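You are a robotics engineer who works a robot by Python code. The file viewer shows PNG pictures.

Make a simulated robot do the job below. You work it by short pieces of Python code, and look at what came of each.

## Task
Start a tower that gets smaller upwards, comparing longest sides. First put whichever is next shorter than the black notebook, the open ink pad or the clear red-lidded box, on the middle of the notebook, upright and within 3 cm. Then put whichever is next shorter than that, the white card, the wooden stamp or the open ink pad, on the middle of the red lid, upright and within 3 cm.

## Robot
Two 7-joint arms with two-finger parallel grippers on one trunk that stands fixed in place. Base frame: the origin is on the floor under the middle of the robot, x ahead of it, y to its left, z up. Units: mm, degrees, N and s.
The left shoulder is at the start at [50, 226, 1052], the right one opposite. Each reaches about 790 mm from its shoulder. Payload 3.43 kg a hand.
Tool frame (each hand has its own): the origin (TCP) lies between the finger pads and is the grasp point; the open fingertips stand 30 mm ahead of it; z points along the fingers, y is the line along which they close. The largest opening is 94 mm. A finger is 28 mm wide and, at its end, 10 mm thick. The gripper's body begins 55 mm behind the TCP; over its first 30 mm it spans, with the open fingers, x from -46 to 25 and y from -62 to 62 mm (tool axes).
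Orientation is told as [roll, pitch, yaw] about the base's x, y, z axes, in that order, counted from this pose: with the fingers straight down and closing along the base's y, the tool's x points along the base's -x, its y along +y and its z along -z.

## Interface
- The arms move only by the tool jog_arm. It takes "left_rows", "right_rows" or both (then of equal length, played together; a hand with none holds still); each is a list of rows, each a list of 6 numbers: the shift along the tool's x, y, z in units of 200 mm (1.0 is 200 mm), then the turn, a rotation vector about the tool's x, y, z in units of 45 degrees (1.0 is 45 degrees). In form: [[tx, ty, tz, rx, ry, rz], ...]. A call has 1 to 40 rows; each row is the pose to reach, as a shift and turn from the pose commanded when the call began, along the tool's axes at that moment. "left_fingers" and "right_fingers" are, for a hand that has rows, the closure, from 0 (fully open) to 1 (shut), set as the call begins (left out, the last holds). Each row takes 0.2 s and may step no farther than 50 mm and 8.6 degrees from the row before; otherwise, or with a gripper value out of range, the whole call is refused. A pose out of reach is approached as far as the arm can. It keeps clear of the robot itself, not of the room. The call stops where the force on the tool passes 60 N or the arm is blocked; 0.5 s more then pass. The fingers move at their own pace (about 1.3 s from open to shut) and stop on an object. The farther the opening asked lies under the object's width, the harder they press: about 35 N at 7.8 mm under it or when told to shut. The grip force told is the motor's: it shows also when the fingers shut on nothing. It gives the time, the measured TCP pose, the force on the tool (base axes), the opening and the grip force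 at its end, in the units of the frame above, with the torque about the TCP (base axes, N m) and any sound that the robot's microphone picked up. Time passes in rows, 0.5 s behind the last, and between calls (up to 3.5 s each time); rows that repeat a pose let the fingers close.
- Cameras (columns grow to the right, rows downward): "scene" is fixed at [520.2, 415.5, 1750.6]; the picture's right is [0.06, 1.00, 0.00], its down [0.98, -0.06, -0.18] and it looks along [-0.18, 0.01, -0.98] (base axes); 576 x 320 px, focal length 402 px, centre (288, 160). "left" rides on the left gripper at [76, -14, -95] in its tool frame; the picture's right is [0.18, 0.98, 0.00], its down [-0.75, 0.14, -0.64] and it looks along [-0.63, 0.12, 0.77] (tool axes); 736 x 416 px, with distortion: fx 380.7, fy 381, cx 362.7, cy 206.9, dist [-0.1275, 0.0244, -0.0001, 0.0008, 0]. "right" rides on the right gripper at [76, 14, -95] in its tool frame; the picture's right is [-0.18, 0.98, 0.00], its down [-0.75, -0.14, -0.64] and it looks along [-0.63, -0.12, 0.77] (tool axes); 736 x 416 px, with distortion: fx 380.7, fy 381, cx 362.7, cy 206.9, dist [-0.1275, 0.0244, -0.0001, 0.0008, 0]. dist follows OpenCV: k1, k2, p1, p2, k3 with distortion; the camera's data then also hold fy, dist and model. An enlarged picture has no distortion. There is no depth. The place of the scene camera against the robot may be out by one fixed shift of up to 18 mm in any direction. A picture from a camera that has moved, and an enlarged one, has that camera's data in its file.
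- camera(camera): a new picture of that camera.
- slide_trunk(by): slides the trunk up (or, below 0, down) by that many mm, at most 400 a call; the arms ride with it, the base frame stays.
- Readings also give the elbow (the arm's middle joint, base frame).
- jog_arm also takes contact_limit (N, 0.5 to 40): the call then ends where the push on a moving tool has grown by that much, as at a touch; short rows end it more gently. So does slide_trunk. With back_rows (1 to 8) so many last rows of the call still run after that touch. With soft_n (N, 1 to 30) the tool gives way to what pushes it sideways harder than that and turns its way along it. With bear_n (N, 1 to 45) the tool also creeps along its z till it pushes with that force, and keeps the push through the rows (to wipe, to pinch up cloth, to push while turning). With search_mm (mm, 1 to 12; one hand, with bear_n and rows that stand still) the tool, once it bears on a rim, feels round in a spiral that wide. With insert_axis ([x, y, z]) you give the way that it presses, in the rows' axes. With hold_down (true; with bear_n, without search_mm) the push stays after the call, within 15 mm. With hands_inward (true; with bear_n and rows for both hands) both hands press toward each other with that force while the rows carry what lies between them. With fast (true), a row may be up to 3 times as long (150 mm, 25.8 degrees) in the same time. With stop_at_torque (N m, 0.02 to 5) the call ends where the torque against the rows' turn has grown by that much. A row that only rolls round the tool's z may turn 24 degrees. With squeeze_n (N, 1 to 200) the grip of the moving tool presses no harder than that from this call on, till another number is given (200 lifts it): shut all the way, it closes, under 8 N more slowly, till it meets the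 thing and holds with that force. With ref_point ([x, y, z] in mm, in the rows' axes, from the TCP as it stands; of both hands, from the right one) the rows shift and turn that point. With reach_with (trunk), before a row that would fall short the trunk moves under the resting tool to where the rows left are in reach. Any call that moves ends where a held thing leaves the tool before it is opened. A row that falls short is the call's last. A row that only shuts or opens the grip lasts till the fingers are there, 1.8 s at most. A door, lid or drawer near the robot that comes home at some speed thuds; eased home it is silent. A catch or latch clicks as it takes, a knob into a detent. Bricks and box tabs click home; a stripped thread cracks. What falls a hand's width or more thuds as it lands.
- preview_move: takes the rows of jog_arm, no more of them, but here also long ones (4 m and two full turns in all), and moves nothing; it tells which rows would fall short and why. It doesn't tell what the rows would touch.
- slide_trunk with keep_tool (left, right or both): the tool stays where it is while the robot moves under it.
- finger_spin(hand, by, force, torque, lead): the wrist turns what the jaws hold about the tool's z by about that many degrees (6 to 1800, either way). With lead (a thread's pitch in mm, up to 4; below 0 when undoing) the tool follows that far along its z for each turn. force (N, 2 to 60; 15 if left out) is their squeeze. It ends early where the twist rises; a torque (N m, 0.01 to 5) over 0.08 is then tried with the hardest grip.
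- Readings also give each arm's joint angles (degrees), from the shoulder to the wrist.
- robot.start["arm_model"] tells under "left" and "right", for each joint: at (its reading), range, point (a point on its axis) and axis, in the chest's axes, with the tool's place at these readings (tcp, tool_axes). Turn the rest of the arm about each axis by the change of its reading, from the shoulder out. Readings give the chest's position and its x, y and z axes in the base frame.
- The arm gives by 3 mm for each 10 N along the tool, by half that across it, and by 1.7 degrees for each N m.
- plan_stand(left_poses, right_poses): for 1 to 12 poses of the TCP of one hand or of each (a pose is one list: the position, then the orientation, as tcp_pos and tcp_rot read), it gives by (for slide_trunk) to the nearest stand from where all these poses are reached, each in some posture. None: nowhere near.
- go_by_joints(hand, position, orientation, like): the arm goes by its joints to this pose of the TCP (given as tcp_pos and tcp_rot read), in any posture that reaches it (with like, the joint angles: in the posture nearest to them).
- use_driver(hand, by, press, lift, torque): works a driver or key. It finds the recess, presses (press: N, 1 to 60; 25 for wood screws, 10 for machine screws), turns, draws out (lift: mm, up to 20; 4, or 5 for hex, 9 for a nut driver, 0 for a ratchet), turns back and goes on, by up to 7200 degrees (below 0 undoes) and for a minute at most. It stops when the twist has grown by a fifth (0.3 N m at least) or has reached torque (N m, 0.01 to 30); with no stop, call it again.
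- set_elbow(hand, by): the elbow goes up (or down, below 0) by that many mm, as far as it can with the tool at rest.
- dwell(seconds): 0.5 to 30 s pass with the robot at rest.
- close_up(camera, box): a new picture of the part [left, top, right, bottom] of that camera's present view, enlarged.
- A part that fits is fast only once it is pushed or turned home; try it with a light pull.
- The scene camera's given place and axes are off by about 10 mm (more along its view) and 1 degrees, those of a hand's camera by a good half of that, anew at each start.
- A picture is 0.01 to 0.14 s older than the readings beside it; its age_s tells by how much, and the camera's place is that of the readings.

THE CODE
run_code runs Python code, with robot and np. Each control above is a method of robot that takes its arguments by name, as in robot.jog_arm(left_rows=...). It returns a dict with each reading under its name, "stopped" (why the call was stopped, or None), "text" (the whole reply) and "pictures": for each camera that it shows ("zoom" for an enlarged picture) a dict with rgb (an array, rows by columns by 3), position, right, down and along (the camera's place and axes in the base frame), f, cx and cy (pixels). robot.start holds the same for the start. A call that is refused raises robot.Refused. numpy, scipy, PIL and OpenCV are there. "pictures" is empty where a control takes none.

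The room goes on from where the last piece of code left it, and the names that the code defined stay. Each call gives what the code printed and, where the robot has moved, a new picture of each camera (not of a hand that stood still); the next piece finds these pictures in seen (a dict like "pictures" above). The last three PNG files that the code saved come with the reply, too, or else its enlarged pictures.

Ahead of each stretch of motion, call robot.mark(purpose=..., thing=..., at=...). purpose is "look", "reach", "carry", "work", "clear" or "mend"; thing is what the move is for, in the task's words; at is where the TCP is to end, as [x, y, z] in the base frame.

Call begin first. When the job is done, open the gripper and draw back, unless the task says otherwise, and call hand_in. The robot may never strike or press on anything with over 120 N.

Request:
begin()

```text
The code runs in /workdir/runs/start0.
time: 0.0
left_tcp_pos: [313.2, 329.7, 994.5]
left_tcp_rot: [0.0, 0.0, 0.0]
left_contact_force: [-0.9, -0.8, 0.6]
left_moment: [-0.01, 0.01, 0.02]
left_finger_gap: 94.3
left_gripper_force: 0.1
left_joint angles: [82.7, 78.1, -52.8, 124.8, 106.9, -115.2, 50.0]
left_elbow: [130.0, 521.7, 1055.3]
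right_tcp_pos: [400.6, 81.8, 1079.9]
right_tcp_rot: [0.0, -0.1, -0.1]
right_contact_force: [-0.2, 0.1, 0.7]
right_moment: [0.0, 0.0, 0.01]
right_finger_gap: 93.9
right_gripper_force: 0.0
right_joint angles: [105.6, -5.8, -66.8, 69.5, 98.1, -115.2, 80.3]
right_elbow: [337.5, -175.6, 1142.4]
trunk travel left (down, up): [-80.0, 187.0]
chest position: [-0.1, -1.1, 1052.6]
chest axes: [[1.0, 0.0, 0.0], [0.0, 1.0, 0.0], [0.0, 0.0, 1.0]]
at 0 s; pictures: scene, right, left
```

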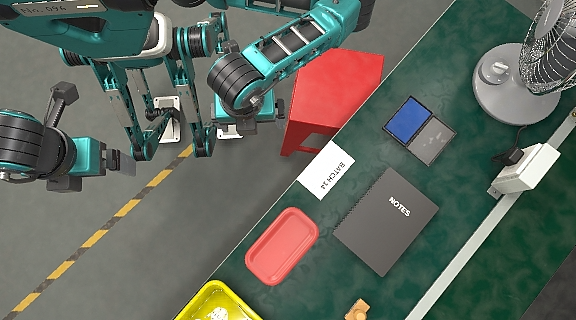

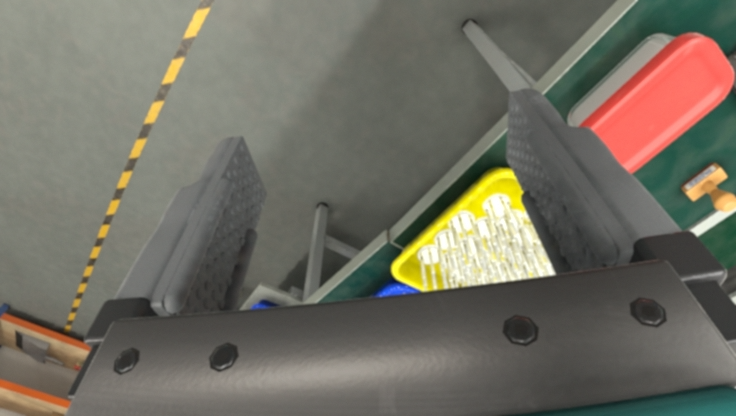

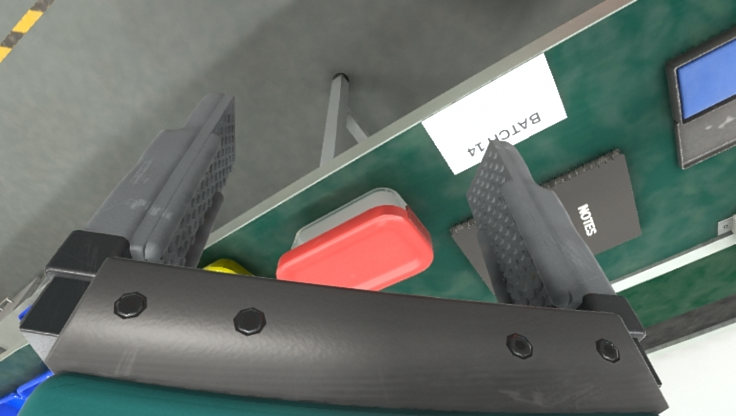

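```python
from PIL import Image
import cv2, json
S=robot.start
print(S.keys())
for k,p in S['pictures'].items():
    print(k,{a:(b if a!='rgb' else b.shape) for a,b in p.items()})
print(S['arm_model'])
def save(p,n,scale=1):
    im=Image.fromarray(np.asarray(p['rgb']).astype(np.uint8))
    if scale!=1: im=im.resize((int(im.width*scale),int(im.height*scale)),Image.LANCZOS)
    im.save(n)
z1=robot.close_up(camera='scene',box=[230,80,480,320]); 
print({a:(b if a!='rgb' else b.shape) for a,b in z1['pictures']['zoom'].items()})
save(S['pictures']['scene'],'scene.png',2.5)
save(z1['pictures']['zoom'],'z1.png')
```

```text
dict_keys(['stopped', 'text', 'time', 'left_tcp_pos', 'left_tcp_rot', 'left_contact_force', 'left_moment', 'left_finger_gap', 'left_gripper_force', 'left_joint angles', 'left_elbow', 'right_tcp_pos', 'right_tcp_rot', 'right_contact_force', 'right_moment', 'right_finger_gap', 'right_gripper_force', 'right_joint angles', 'right_elbow', 'trunk travel left (down, up)', 'chest position', 'chest axes', 'pictures', 'arm_model'])
scene {'position': array([ 520.2,  415.5, 1750.6]), 'right': array([0.0613, 0.9981, 0.    ]), 'down': array([ 0.9816, -0.0603, -0.1812]), 'along': array([-0.1809,  0.0111, -0.9834]), 'f': 401.5, 'cx': 288.0, 'cy': 160.0, 'age_s': 0.113, 'rgb': (320, 576, 3)}
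right {'position': array([ 325.8,   94.8, 1173.6]), 'right': array([ 1.835e-01,  9.830e-01, -4.000e-04]), 'down': array([ 0.7541, -0.1405,  0.6416]), 'along': array([ 0.6306, -0.1179, -0.7671]), 'f': 380.7, 'cx': 362.7, 'cy': 206.9, 'fy': 381.0, 'dist': array([-1.275e-01,  2.440e-02, -1.000e-04,  8.000e-04,  0.000e+00]), 'model': 'radial', 'age_s': 0.132, 'rgb': (416, 736, 3)}
left {'position': array([ 237.7,  314. , 1089.1]), 'right': array([-1.838e-01,  9.830e-01, -2.000e-04]), 'down': array([0.7536, 0.1411, 0.6421]), 'along': array([ 0.6312,  0.1178, -0.7666]), 'f': 380.7, 'cx': 362.7, 'cy': 206.9, 'fy': 381.0, 'dist': array([-1.275e-01,  2.440e-02, -1.000e-04,  8.000e-04,  0.000e+00]), 'model': 'radial', 'age_s': 0.123, 'rgb': (416, 736, 3)}
{'left': {'at': [82.65, 78.1, -52.85, 124.76, 106.9, -115.16, 49.98], 'range': [[-66.0, 170.0], [-23.0, 147.0], [-147.0, 147.0], [2.0, 144.0], [-164.0, 164.0], [-115.0, 115.0], [-172.0, 172.0]], 'point': [[50.0, 161.2, 0.0], [50.0, 225.6, 0.0], [68.6, 314.8, -2.4], [129.2, 519.6, 2.0], [197.0, 468.6, 47.2], [313.4, 330.1, 132.3], [313.4, 330.1, 77.3]], 'axis': [[0.0, -1.0, 0.0], [0.1278, 0.0, 0.9918], [-0.2046, -0.9785, 0.0264], [0.4842, -0.1246, -0.866], [-0.5822, 0.693, -0.4252], [-0.7657, -0.6432, 0.0001], [0.0, 0.0, 1.0]], 'slides': [False, False, False, False, False, False, False], 'tcp': [313.4, 330.1, -57.7], 'tool_axes': [[-1.0, -0.0002, 0.0], [-0.0002, 1.0, 0.0], [0.0, 0.0, -1.0]]}, 'right': {'at': [105.64, -5.79, -66.82, 69.5, 98.11, -115.16, 80.27], 'range': [[-66.0, 170.0], [-23.0, 147.0], [-147.0, 147.0], [2.0, 144.0], [-164.0, 164.0], [-115.0, 115.0], [-172.0, 172.0]], 'point': [[50.0, -161.2, 0.0], [50.0, -225.6, 0.0], [137.3, -216.4, 24.4], [337.1, -176.7, 88.6], [370.8, -97.3, 131.2], [401.3, 81.0, 216.2], [401.3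, 81.1, 161.2]], 'axis': [[0.0, -1.0, 0.0], [0.2696, 0.0, -0.963], [0.9581, 0.1009, 0.2683], [-0.2096, -0.3916, 0.8959], [0.1524, 0.892, 0.4255], [0.9857, -0.1683, -0.0003], [-0.0002, 0.0004, -1.0]], 'slides': [False, False, False, False, False, False, False], 'tcp': [401.2, 81.1, 26.2], 'tool_axes': [[-1.0, -0.0007, 0.0002], [-0.0007, 1.0, 0.0004], [-0.0002, 0.0004, -1.0]]}}
{'position': array([ 520.2,  415.5, 1750.6]), 'right': array([0.0613, 0.9981, 0.    ]), 'down': array([ 0.9816, -0.0603, -0.1812]), 'along': array([-0.1809,  0.0111, -0.9834]), 'f': 535.4, 'cx': 198.7, 'cy': 106.7, 'age_s': 0.113, 'rgb': (320, 576, 3)}
at 0 s; pictures: scene.png, z1.png
```

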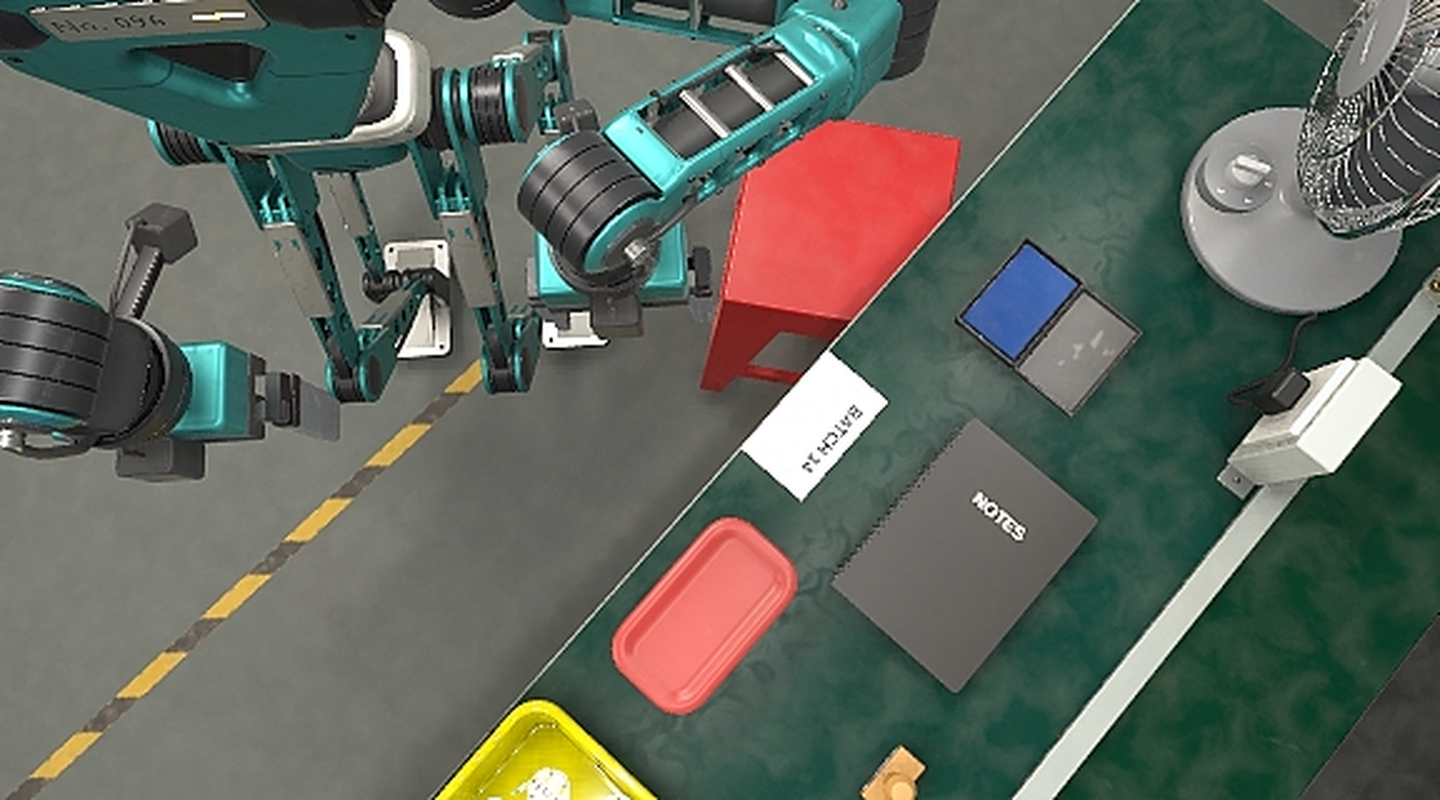

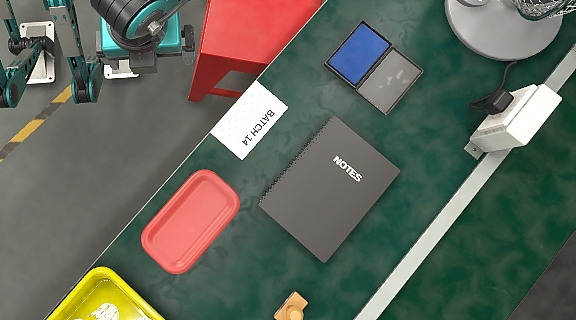

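```python
Z={}
def zoom(cam,cx,cy,w,name,scale=2):
    W,H=(576,320) if cam=='scene' else (736,416)
    h=w*H/W
    r=robot.close_up(camera=cam,box=[cx-w/2,cy-h/2,cx+w/2,cy+h/2])
    p=r['pictures']['zoom']; Z[name]=p
    save(p,name+'.png',scale)
    print(name,{a:(b if a!='rgb' else b.shape) for a,b in p.items() if a in('f','cx','cy','rgb')})
    return p
zoom('scene',282,246,160,'s_box');zoom('scene',326,170,130,'s_card');zoom('scene',420,130,140,'s_pad');
```

```text
s_box {'f': 1445.5, 'cx': 309.6, 'cy': -149.6, 'rgb': (320, 576, 3)}
s_card {'f': 1779.0, 'cx': 119.6, 'cy': 115.7, 'rgb': (320, 576, 3)}
s_pad {'f': 1651.5, 'cx': -254.9, 'cy': 283.4, 'rgb': (320, 576, 3)}
at 0 s; pictures: s_box.png, s_card.png, s_pad.png
```

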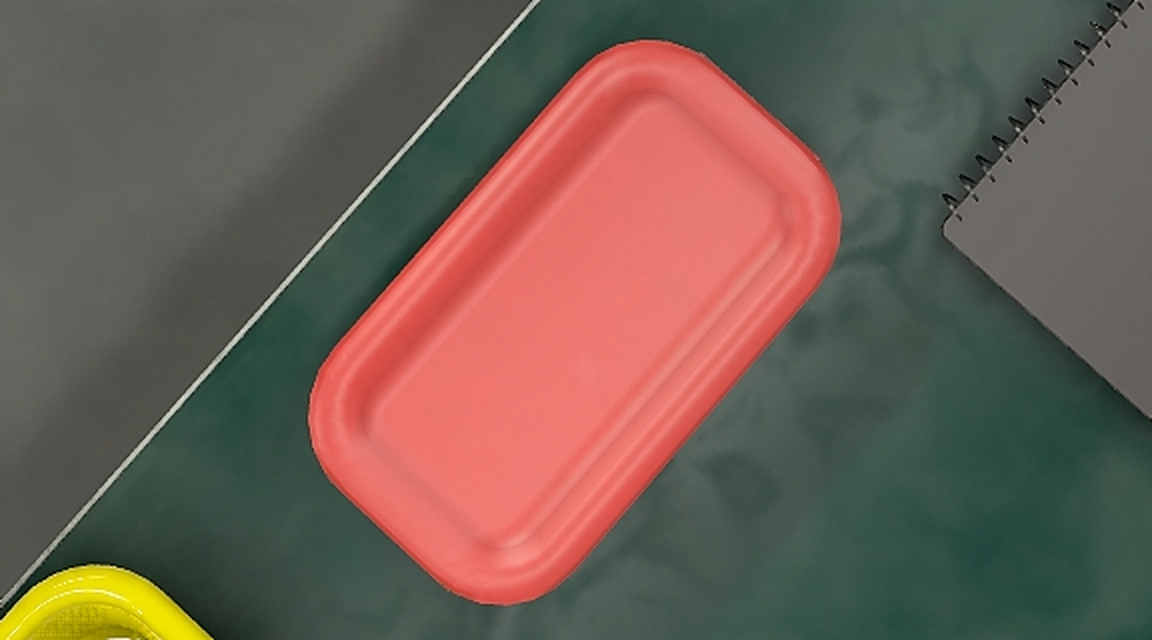

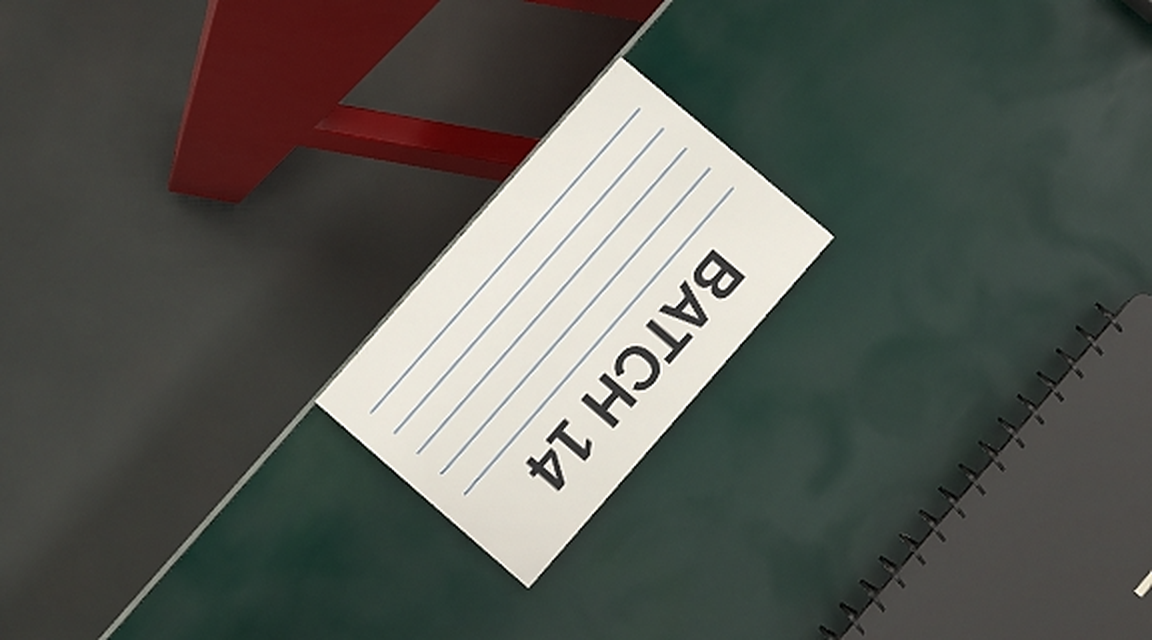

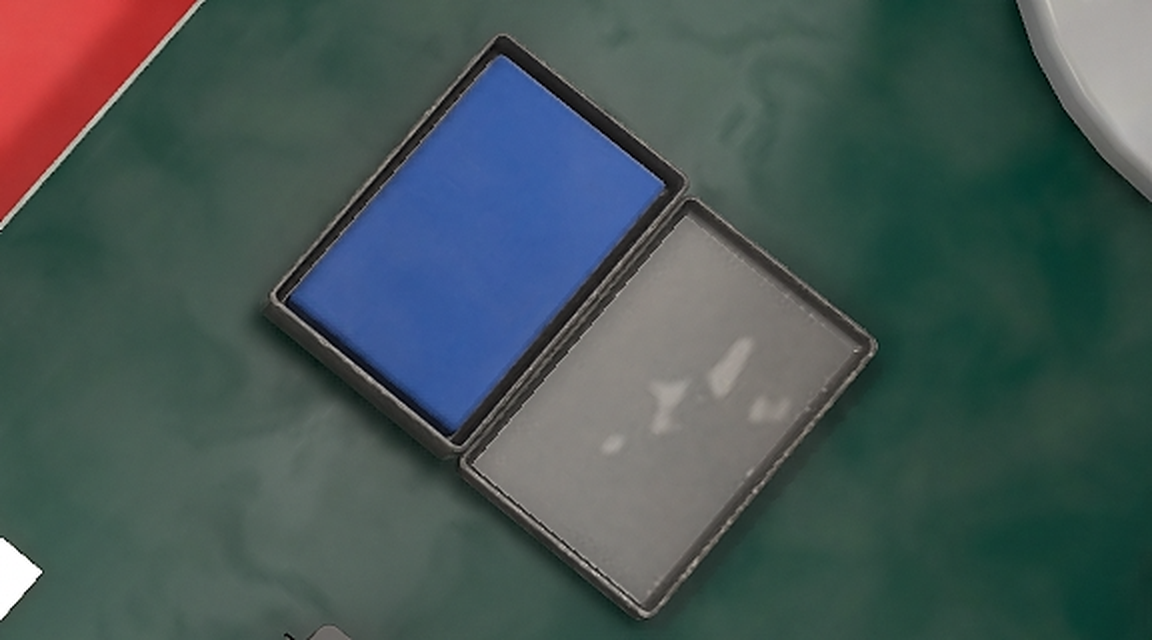

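```python
zoom('left',355,245,240,'l_box');zoom('left',495,115,240,'l_card');zoom('left',590,150,290,'l_nb');
```

```text
l_box {'f': 1140.5, 'cx': 392.5, 'cy': 90.5, 'rgb': (416, 736, 3)}
l_card {'f': 1062.5, 'cx': -30.8, 'cy': 483.0, 'rgb': (416, 736, 3)}
l_nb {'f': 811.8, 'cx': -176.7, 'cy': 347.8, 'rgb': (416, 736, 3)}
at 0 s; pictures: l_box.png, l_card.png, l_nb.png
```

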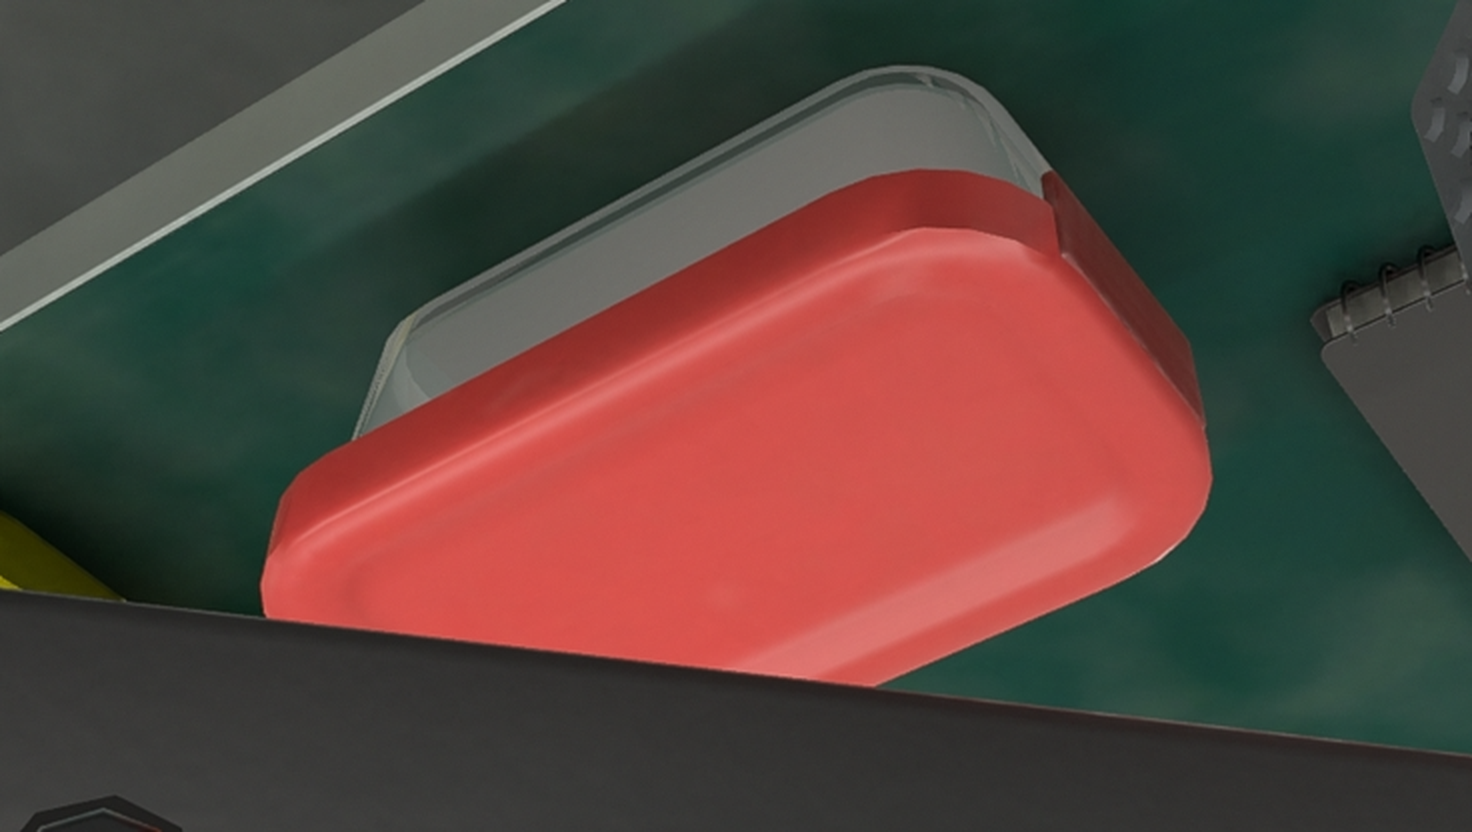

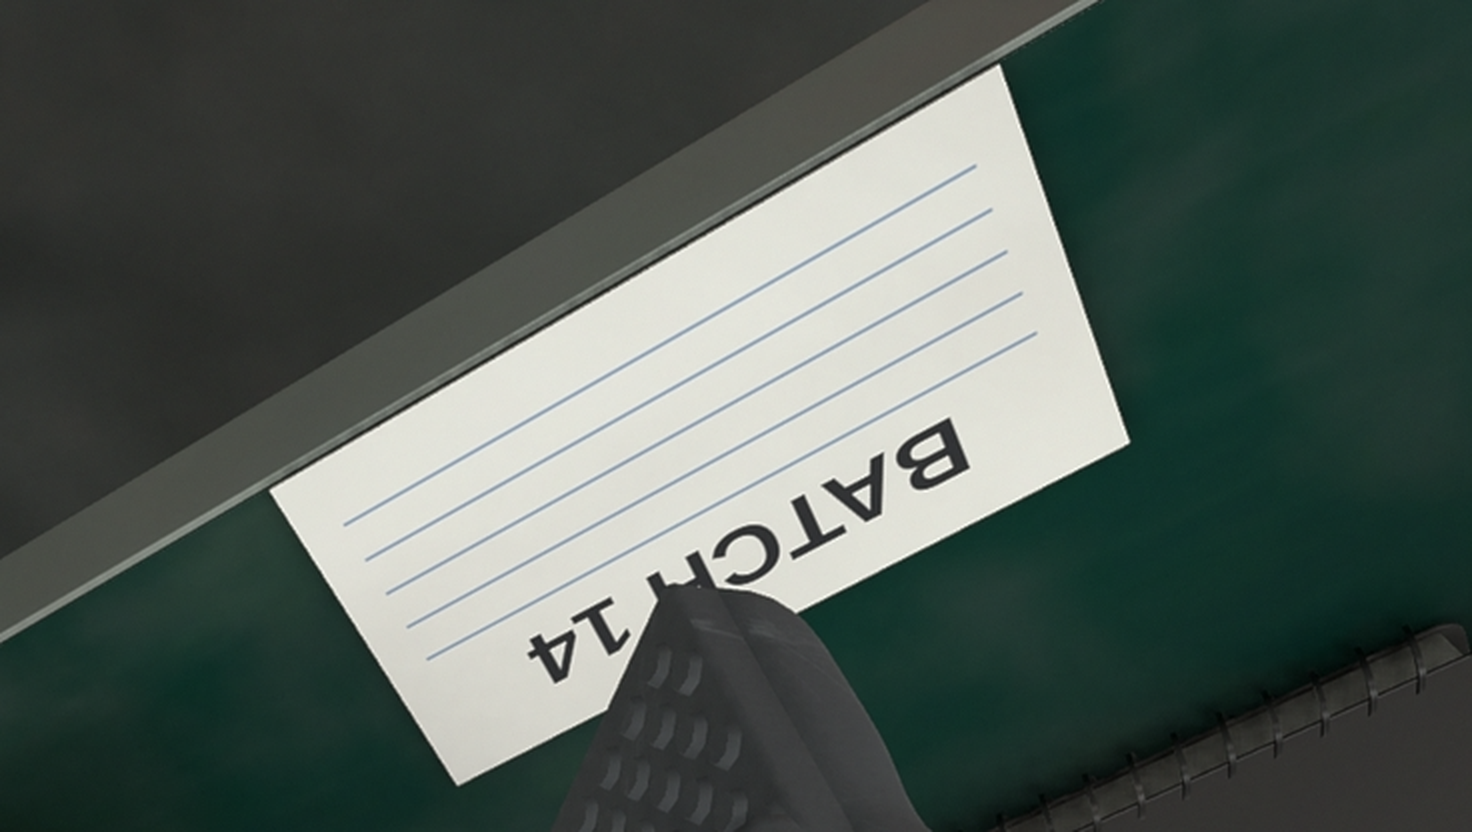

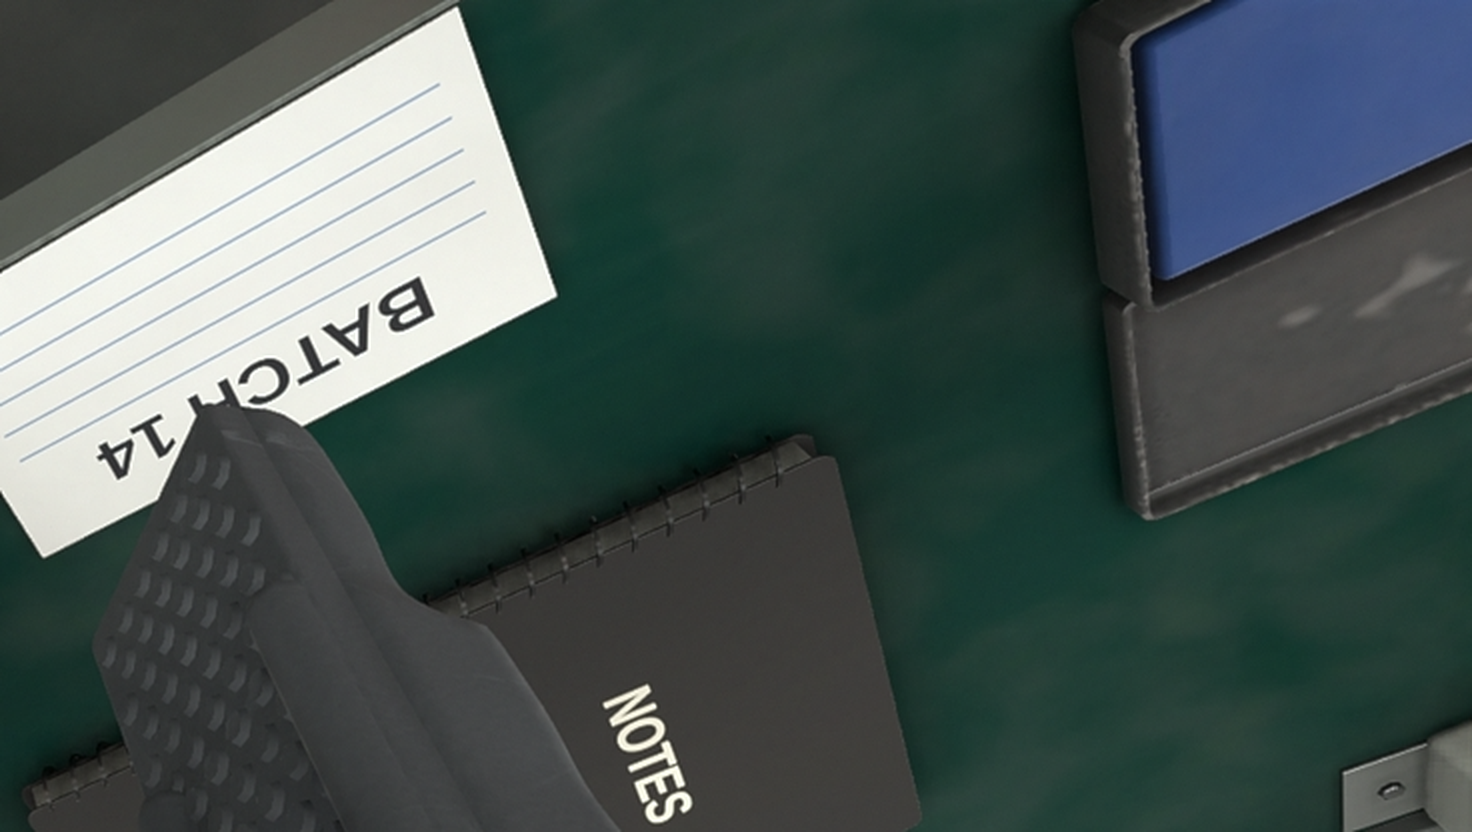

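```python
zoom('scene',386,222,220,'s_nb');zoom('right',620,102,230,'r_box');zoom('right',676,185,120,'r_stamp');
```

```text
s_nb {'f': 1051.3, 'cx': 31.4, 'cy': -2.3, 'rgb': (320, 576, 3)}
r_box {'f': 979.9, 'cx': -373.1, 'cy': 513.3, 'rgb': (416, 736, 3)}
r_stamp {'f': 1797.7, 'cx': -1267.1, 'cy': 325.3, 'rgb': (416, 736, 3)}
at 0 s; pictures: s_nb.png, r_box.png, r_stamp.png
```

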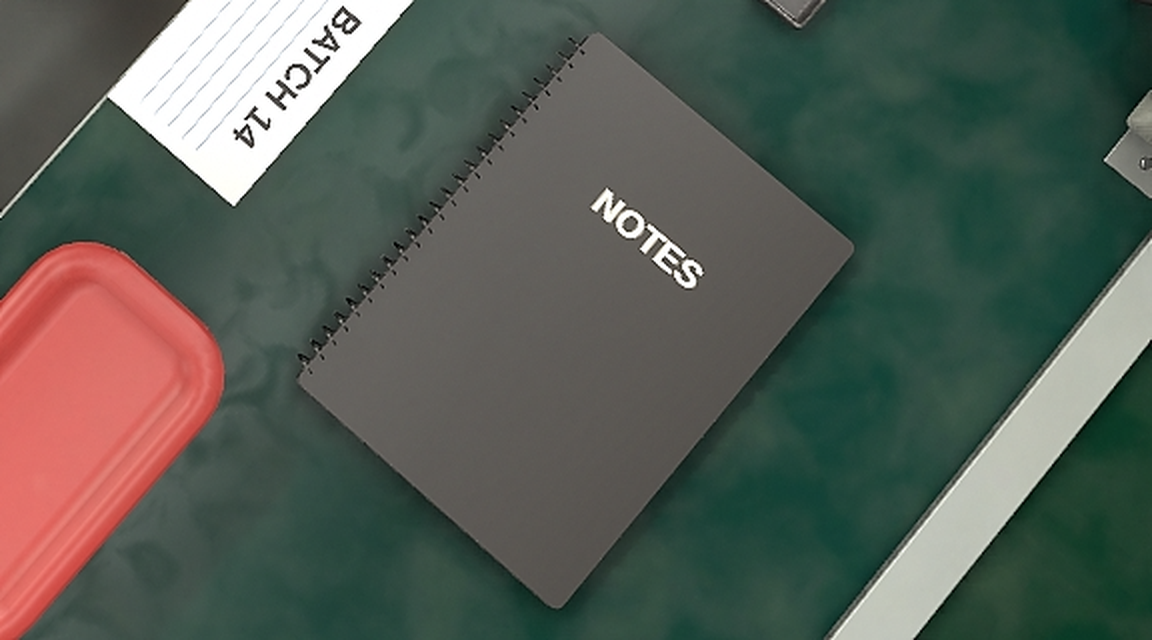

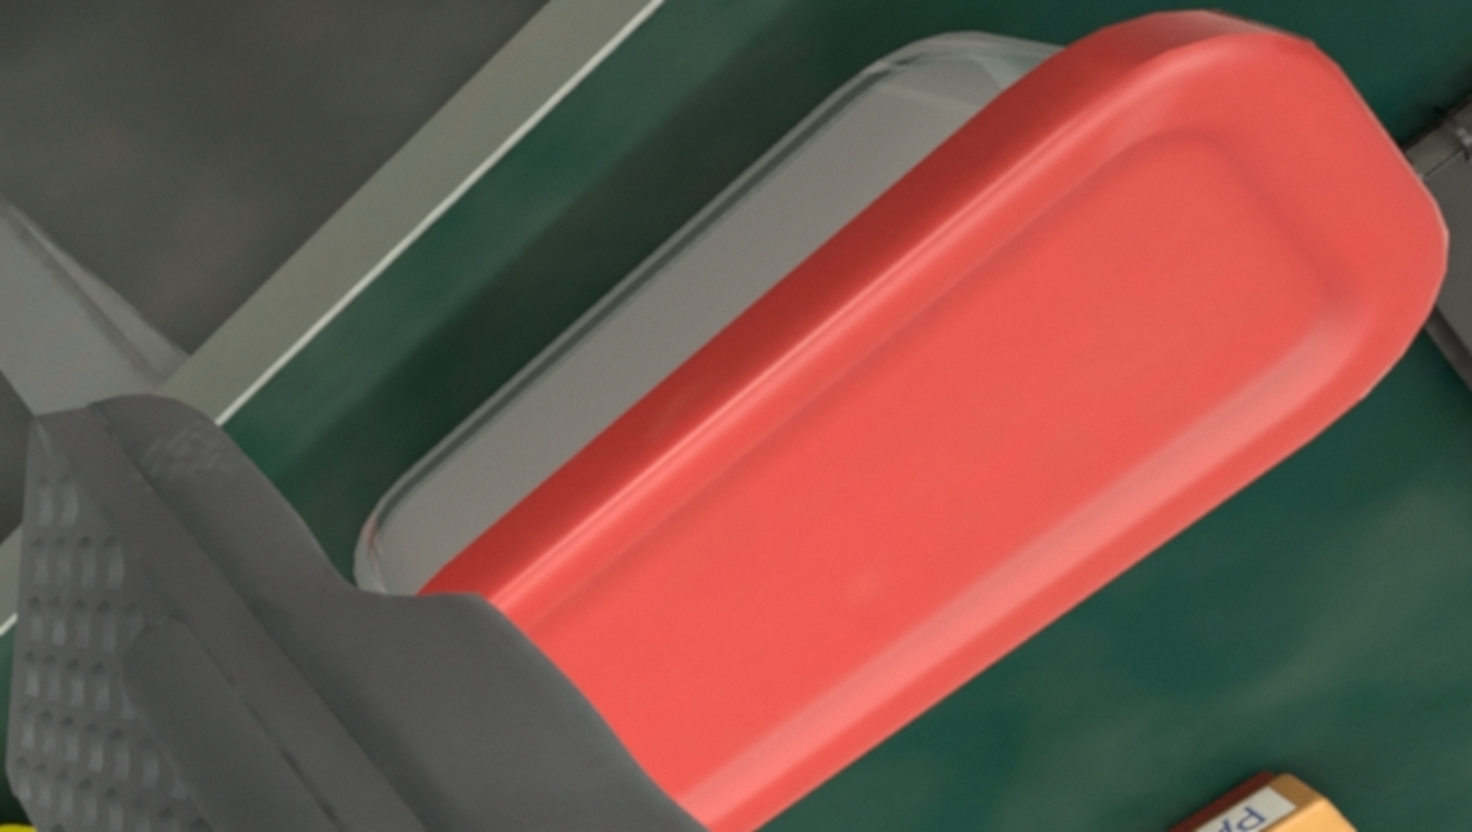

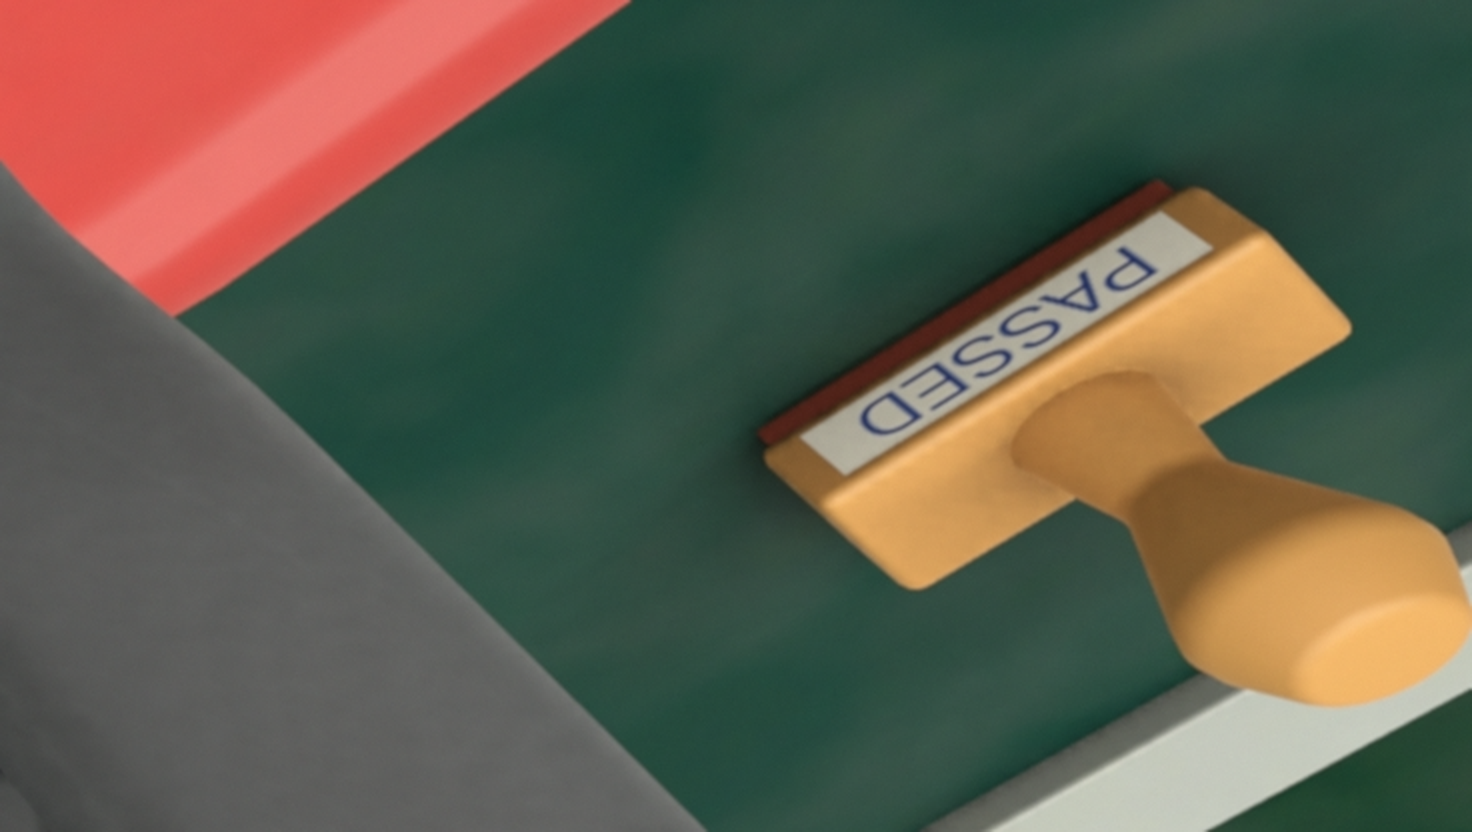

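```python
np.set_printoptions(precision=1,suppress=True)
def ray(p,u,v,scale=1):
    u=u/scale; v=v/scale
    f=p['f']; fy=p.get('fy',f)
    if p.get('dist') is not None:
        K=np.array([[f,0,p['cx']],[0,fy,p['cy']],[0,0,1]])
        x,y=cv2.undistortPoints(np.array([[[u,v]]],float),K,np.array(p['dist']))[0,0]
    else:
        x=(u-p['cx'])/f; y=(v-p['cy'])/fy
    d=np.array(p['along'])+x*np.array(p['right'])+y*np.array(p['down'])
    return np.array(p['position'],float),d/np.linalg.norm(d)
def R(n,u,v): return ray(Z[n],u,v,2)
def tri(*rays):
    A=np.zeros((3,3));b=np.zeros(3)
    for o,d in rays:
        M=np.eye(3)-np.outer(d,d);A+=M;b+=M@o
    x=np.linalg.solve(A,b)
    return x,[round(float(np.linalg.norm(np.cross(x-o,d))),1) for o,d in rays]
def onz(r,z):
    o,d=r; return o+d*(z-o[2])/d[2]
sc=[(622,57),(834,237),(528,588),(316,402)]
lc=[(1000,64),(1131,442),(458,786),(270,491)]
C=[]
for a,b in zip(sc,lc):
    x,e=tri(R('s_card',*a),R('l_card',*b));print('card',x,e);C.append(x)
C=np.array(C);print(np.linalg.norm(C-np.roll(C,1,0),axis=1))
print('nb corner',tri(R('s_nb',596,31),R('l_nb',832,455)))
print('nb corner',tri(R('s_nb',297,381),R('l_box',1320,348)))
print('nb corner',tri(R('s_nb',857,248),R('l_nb',922,826)))
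print('pad corner blue',tri(R('s_pad',290,300),R('l_nb',1143,38)))
print('pad corner blue',tri(R('s_pad',453,432),R('l_nb',1163,279)))
print('pad lid corner',tri(R('s_pad',645,617),R('l_nb',1150,519)))
print('pad corner',tri(R('s_pad',271,298),R('l_nb',1124,42)))
print('pad spot',tri(R('s_pad',612,444),R('l_nb',1298,317)))
print('lid spot',tri(R('s_box',586,372),R('l_box',722,597)),tri(R('s_box',586,372),R('r_box',861,583)),tri(R('l_box',722,597),R('r_box',861,583)))
```

```text
card [301.5 526.9 722.1] [22.6, 22.6]
card [359.7 584.  724.4] [22.6, 22.6]
card [451.6 482.  740.5] [22.3, 22.3]
card [394.1 425.1 746.4] [22.0, 22.0]
[139.7  81.6 138.2  81.1]
nb corner (array([383.8, 671.2, 732.4]), [22.4, 22.4])
nb corner (array([534.9, 504.7, 749. ]), [22.1, 22.1])
nb corner (array([496.7, 782.7, 735.5]), [23.2, 23.2])
pad corner blue (array([278. , 677.4, 720.8]), [20.9, 20.9])
pad corner blue (array([325.9, 721.5, 727. ]), [21.8, 21.8])
pad lid corner (array([388.2, 773.9, 726.1]), [22.1, 22.1])
pad corner (array([278.6, 669.7, 725.7]), [21.3, 21.3])
pad spot (array([331.3, 775.3, 715.9]), [22.2, 22.2])
lid spot (array([565.9, 383.1, 810.5]), [19.5, 19.5]) (array([570.2, 396.7, 797.4]), [8.8, 8.8]) (array([552.4, 362.7, 829.2]), [3.7, 3.7])
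at 0 s; pictures: none, as the robot has not moved
```

```python
zoom('scene',96,160,110,'s_rg');zoom('scene',250,105,130,'s_lg');zoom('scene',110,230,230,'s_tape');
for z in (720,740,760,780):
    for n,pts in (('s_card',sc),('l_card',lc)):
        P=np.array([onz(R(n,*a),z) for a in pts])
        print(z,n,P.mean(0),np.linalg.norm(P-np.roll(P,1,0),axis=1),np.linalg.norm(P[0]-P[2]).round(1),np.linalg.norm(P[1]-P[3]).round(1), np.degrees(np.arctan2(*(P[0]-P[3])[1::-1])).round(2))
```

```text
s_rg {'f': 2099.5, 'cx': 1291.9, 'cy': 160.0, 'rgb': (320, 576, 3)}
s_lg {'f': 1779.0, 'cx': 456.4, 'cy': 403.7, 'rgb': (320, 576, 3)}
Traceback (most recent call last):
  File "code6", line 2, in <module>
    zoom('scene',96,160,110,'s_rg');zoom('scene',250,105,130,'s_lg');zoom('scene',110,230,230,'s_tape');
                                                                     ~~~~^^^^^^^^^^^^^^^^^^^^^^^^^^^^^^
  File "code2", line 6, in zoom
    r=robot.close_up(camera=cam,box=[cx-w/2,cy-h/2,cx+w/2,cy+h/2])
Refused: -5.0 is not a number from 0 to 576
at 0 s; pictures: s_rg.png, s_lg.png
```

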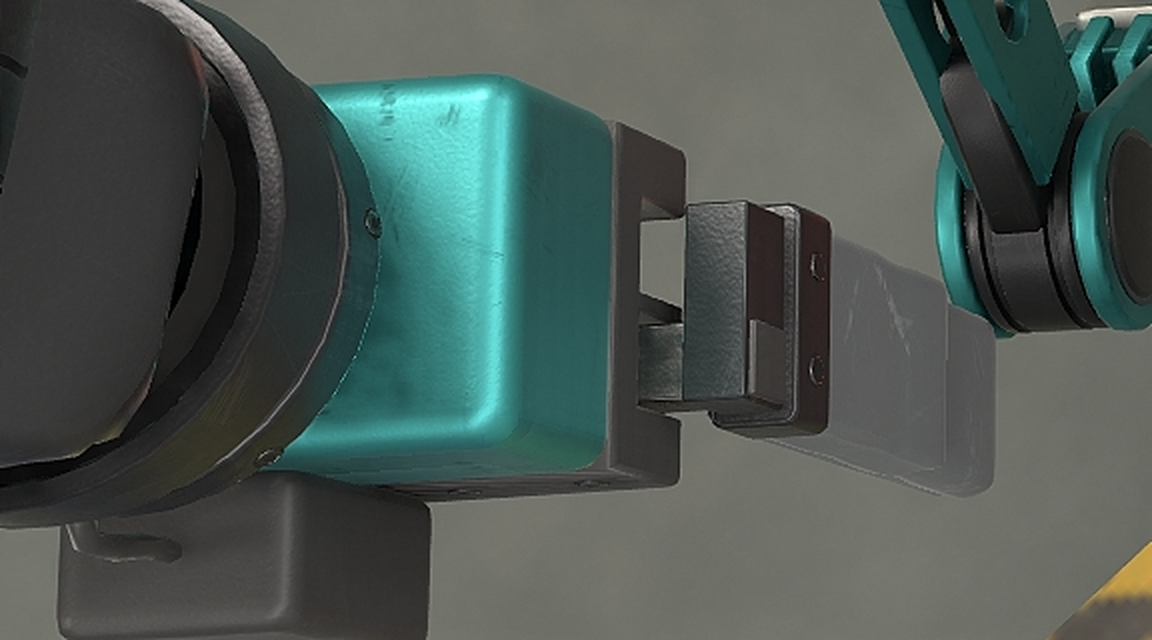

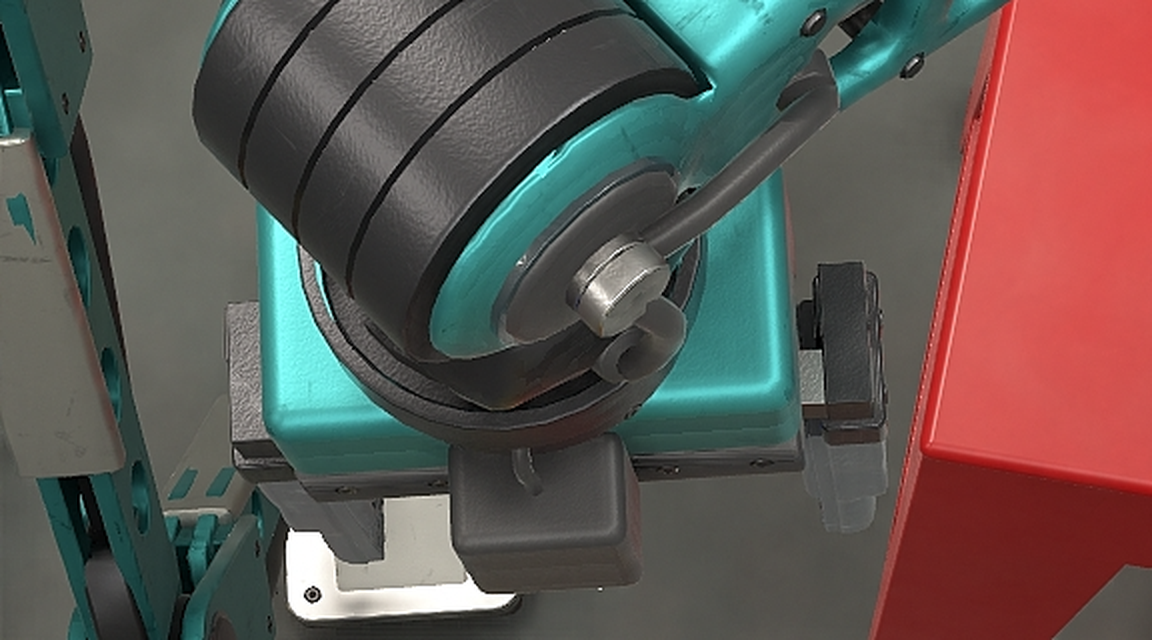

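```python
def proj(p,X,scale=1):
    d=np.array(X,float)-np.array(p['position'])
    x=d@np.array(p['right']);y=d@np.array(p['down']);z=d@np.array(p['along'])
    x=x/z;y=y/z
    if p.get('dist') is not None:
        k1,k2,p1,p2,k3=p['dist'];r2=x*x+y*y;k=1+k1*r2+k2*r2*r2
        x,y=x*k+2*p1*x*y+p2*(r2+2*x*x),y*k+p1*(r2+2*y*y)+2*p2*x*y
    return np.array([p['cx']+p['f']*x,p['cy']+p.get('fy',p['f'])*y]).T*scale
L=np.array(S['left_tcp_pos']);Rr=np.array(S['right_tcp_pos'])
for d in [(14,-47,-30),(14,-57,-30),(14,47,-30),(14,57,-30)]: print('L',d,proj(Z['s_lg'],L+d,2))
for d in [(14,57,-30),(-14,57,-30)]: print('R',d,proj(Z['s_rg'],Rr+d,2))
for z in (720,740,760,780):
    for n,pts in (('s_card',sc),('l_card',lc)):
        P=np.array([onz(R(n,*a),z) for a in pts])
        print(z,n,P.mean(0),np.linalg.norm(P-np.roll(P,1,0),axis=1),np.linalg.norm(P[0]-P[2]).round(1),np.linalg.norm(P[1]-P[3]).round(1), np.degrees(np.arctan2(*(P[0]-P[3])[1::-1])).round(2))
for h,T in (('left',L),('right',Rr)):
    p=S['pictures'][h]
    im=cv2.resize(np.array(p['rgb'],np.uint8),None,fx=2,fy=2,interpolation=cv2.INTER_CUBIC)
    for sy in (-1,1):
        for dx in (-14,14):
            for dy in (47,57):
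                u=proj(p,T+[dx,sy*dy,-30],2); cv2.circle(im,(int(u[0]),int(u[1])),3,(255,0,255),-1)
    Image.fromarray(im).save(h+'_f.png')
zoom('scene',116,230,230,'s_tape');
```

```text
L (14, -47, -30) [275.8 635.3]
L (14, -57, -30) [231.7 638. ]
L (14, 47, -30) [690.  610.6]
L (14, 57, -30) [734. 608.]
R (14, 57, -30) [900.6 558.2]
R (-14, 57, -30) [902.4 394. ]
720 s_card [362.7 524.1 720. ] [137.9  82.  138.   81.7] 160.5 160.4 135.01
720 l_card [394.  489.3 720. ] [138.5  82.6 138.5  82.9] 161.8 161.0 135.08
740 s_card [365.8 522.  740. ] [135.3  80.4 135.3  80.1] 157.3 157.3 135.01
740 l_card [385.6 479.8 740. ] [131.   78.2 131.   78.4] 153.0 152.3 135.08
760 s_card [368.9 519.8 760. ] [132.6  78.8 132.6  78.5] 154.2 154.2 135.01
760 l_card [377.1 470.3 760. ] [123.5  73.7 123.5  73.9] 144.2 143.5 135.08
780 s_card [371.9 517.7 780. ] [129.9  77.2 130.   76.9] 151.1 151.0 135.01
780 l_card [368.6 460.8 780. ] [116.   69.2 116.   69.4] 135.5 134.8 135.08
s_tape {'f': 1005.4, 'cx': 718.7, 'cy': -15.3, 'rgb': (320, 576, 3)}
at 0 s; pictures: left_f.png, right_f.png, s_tape.png
```

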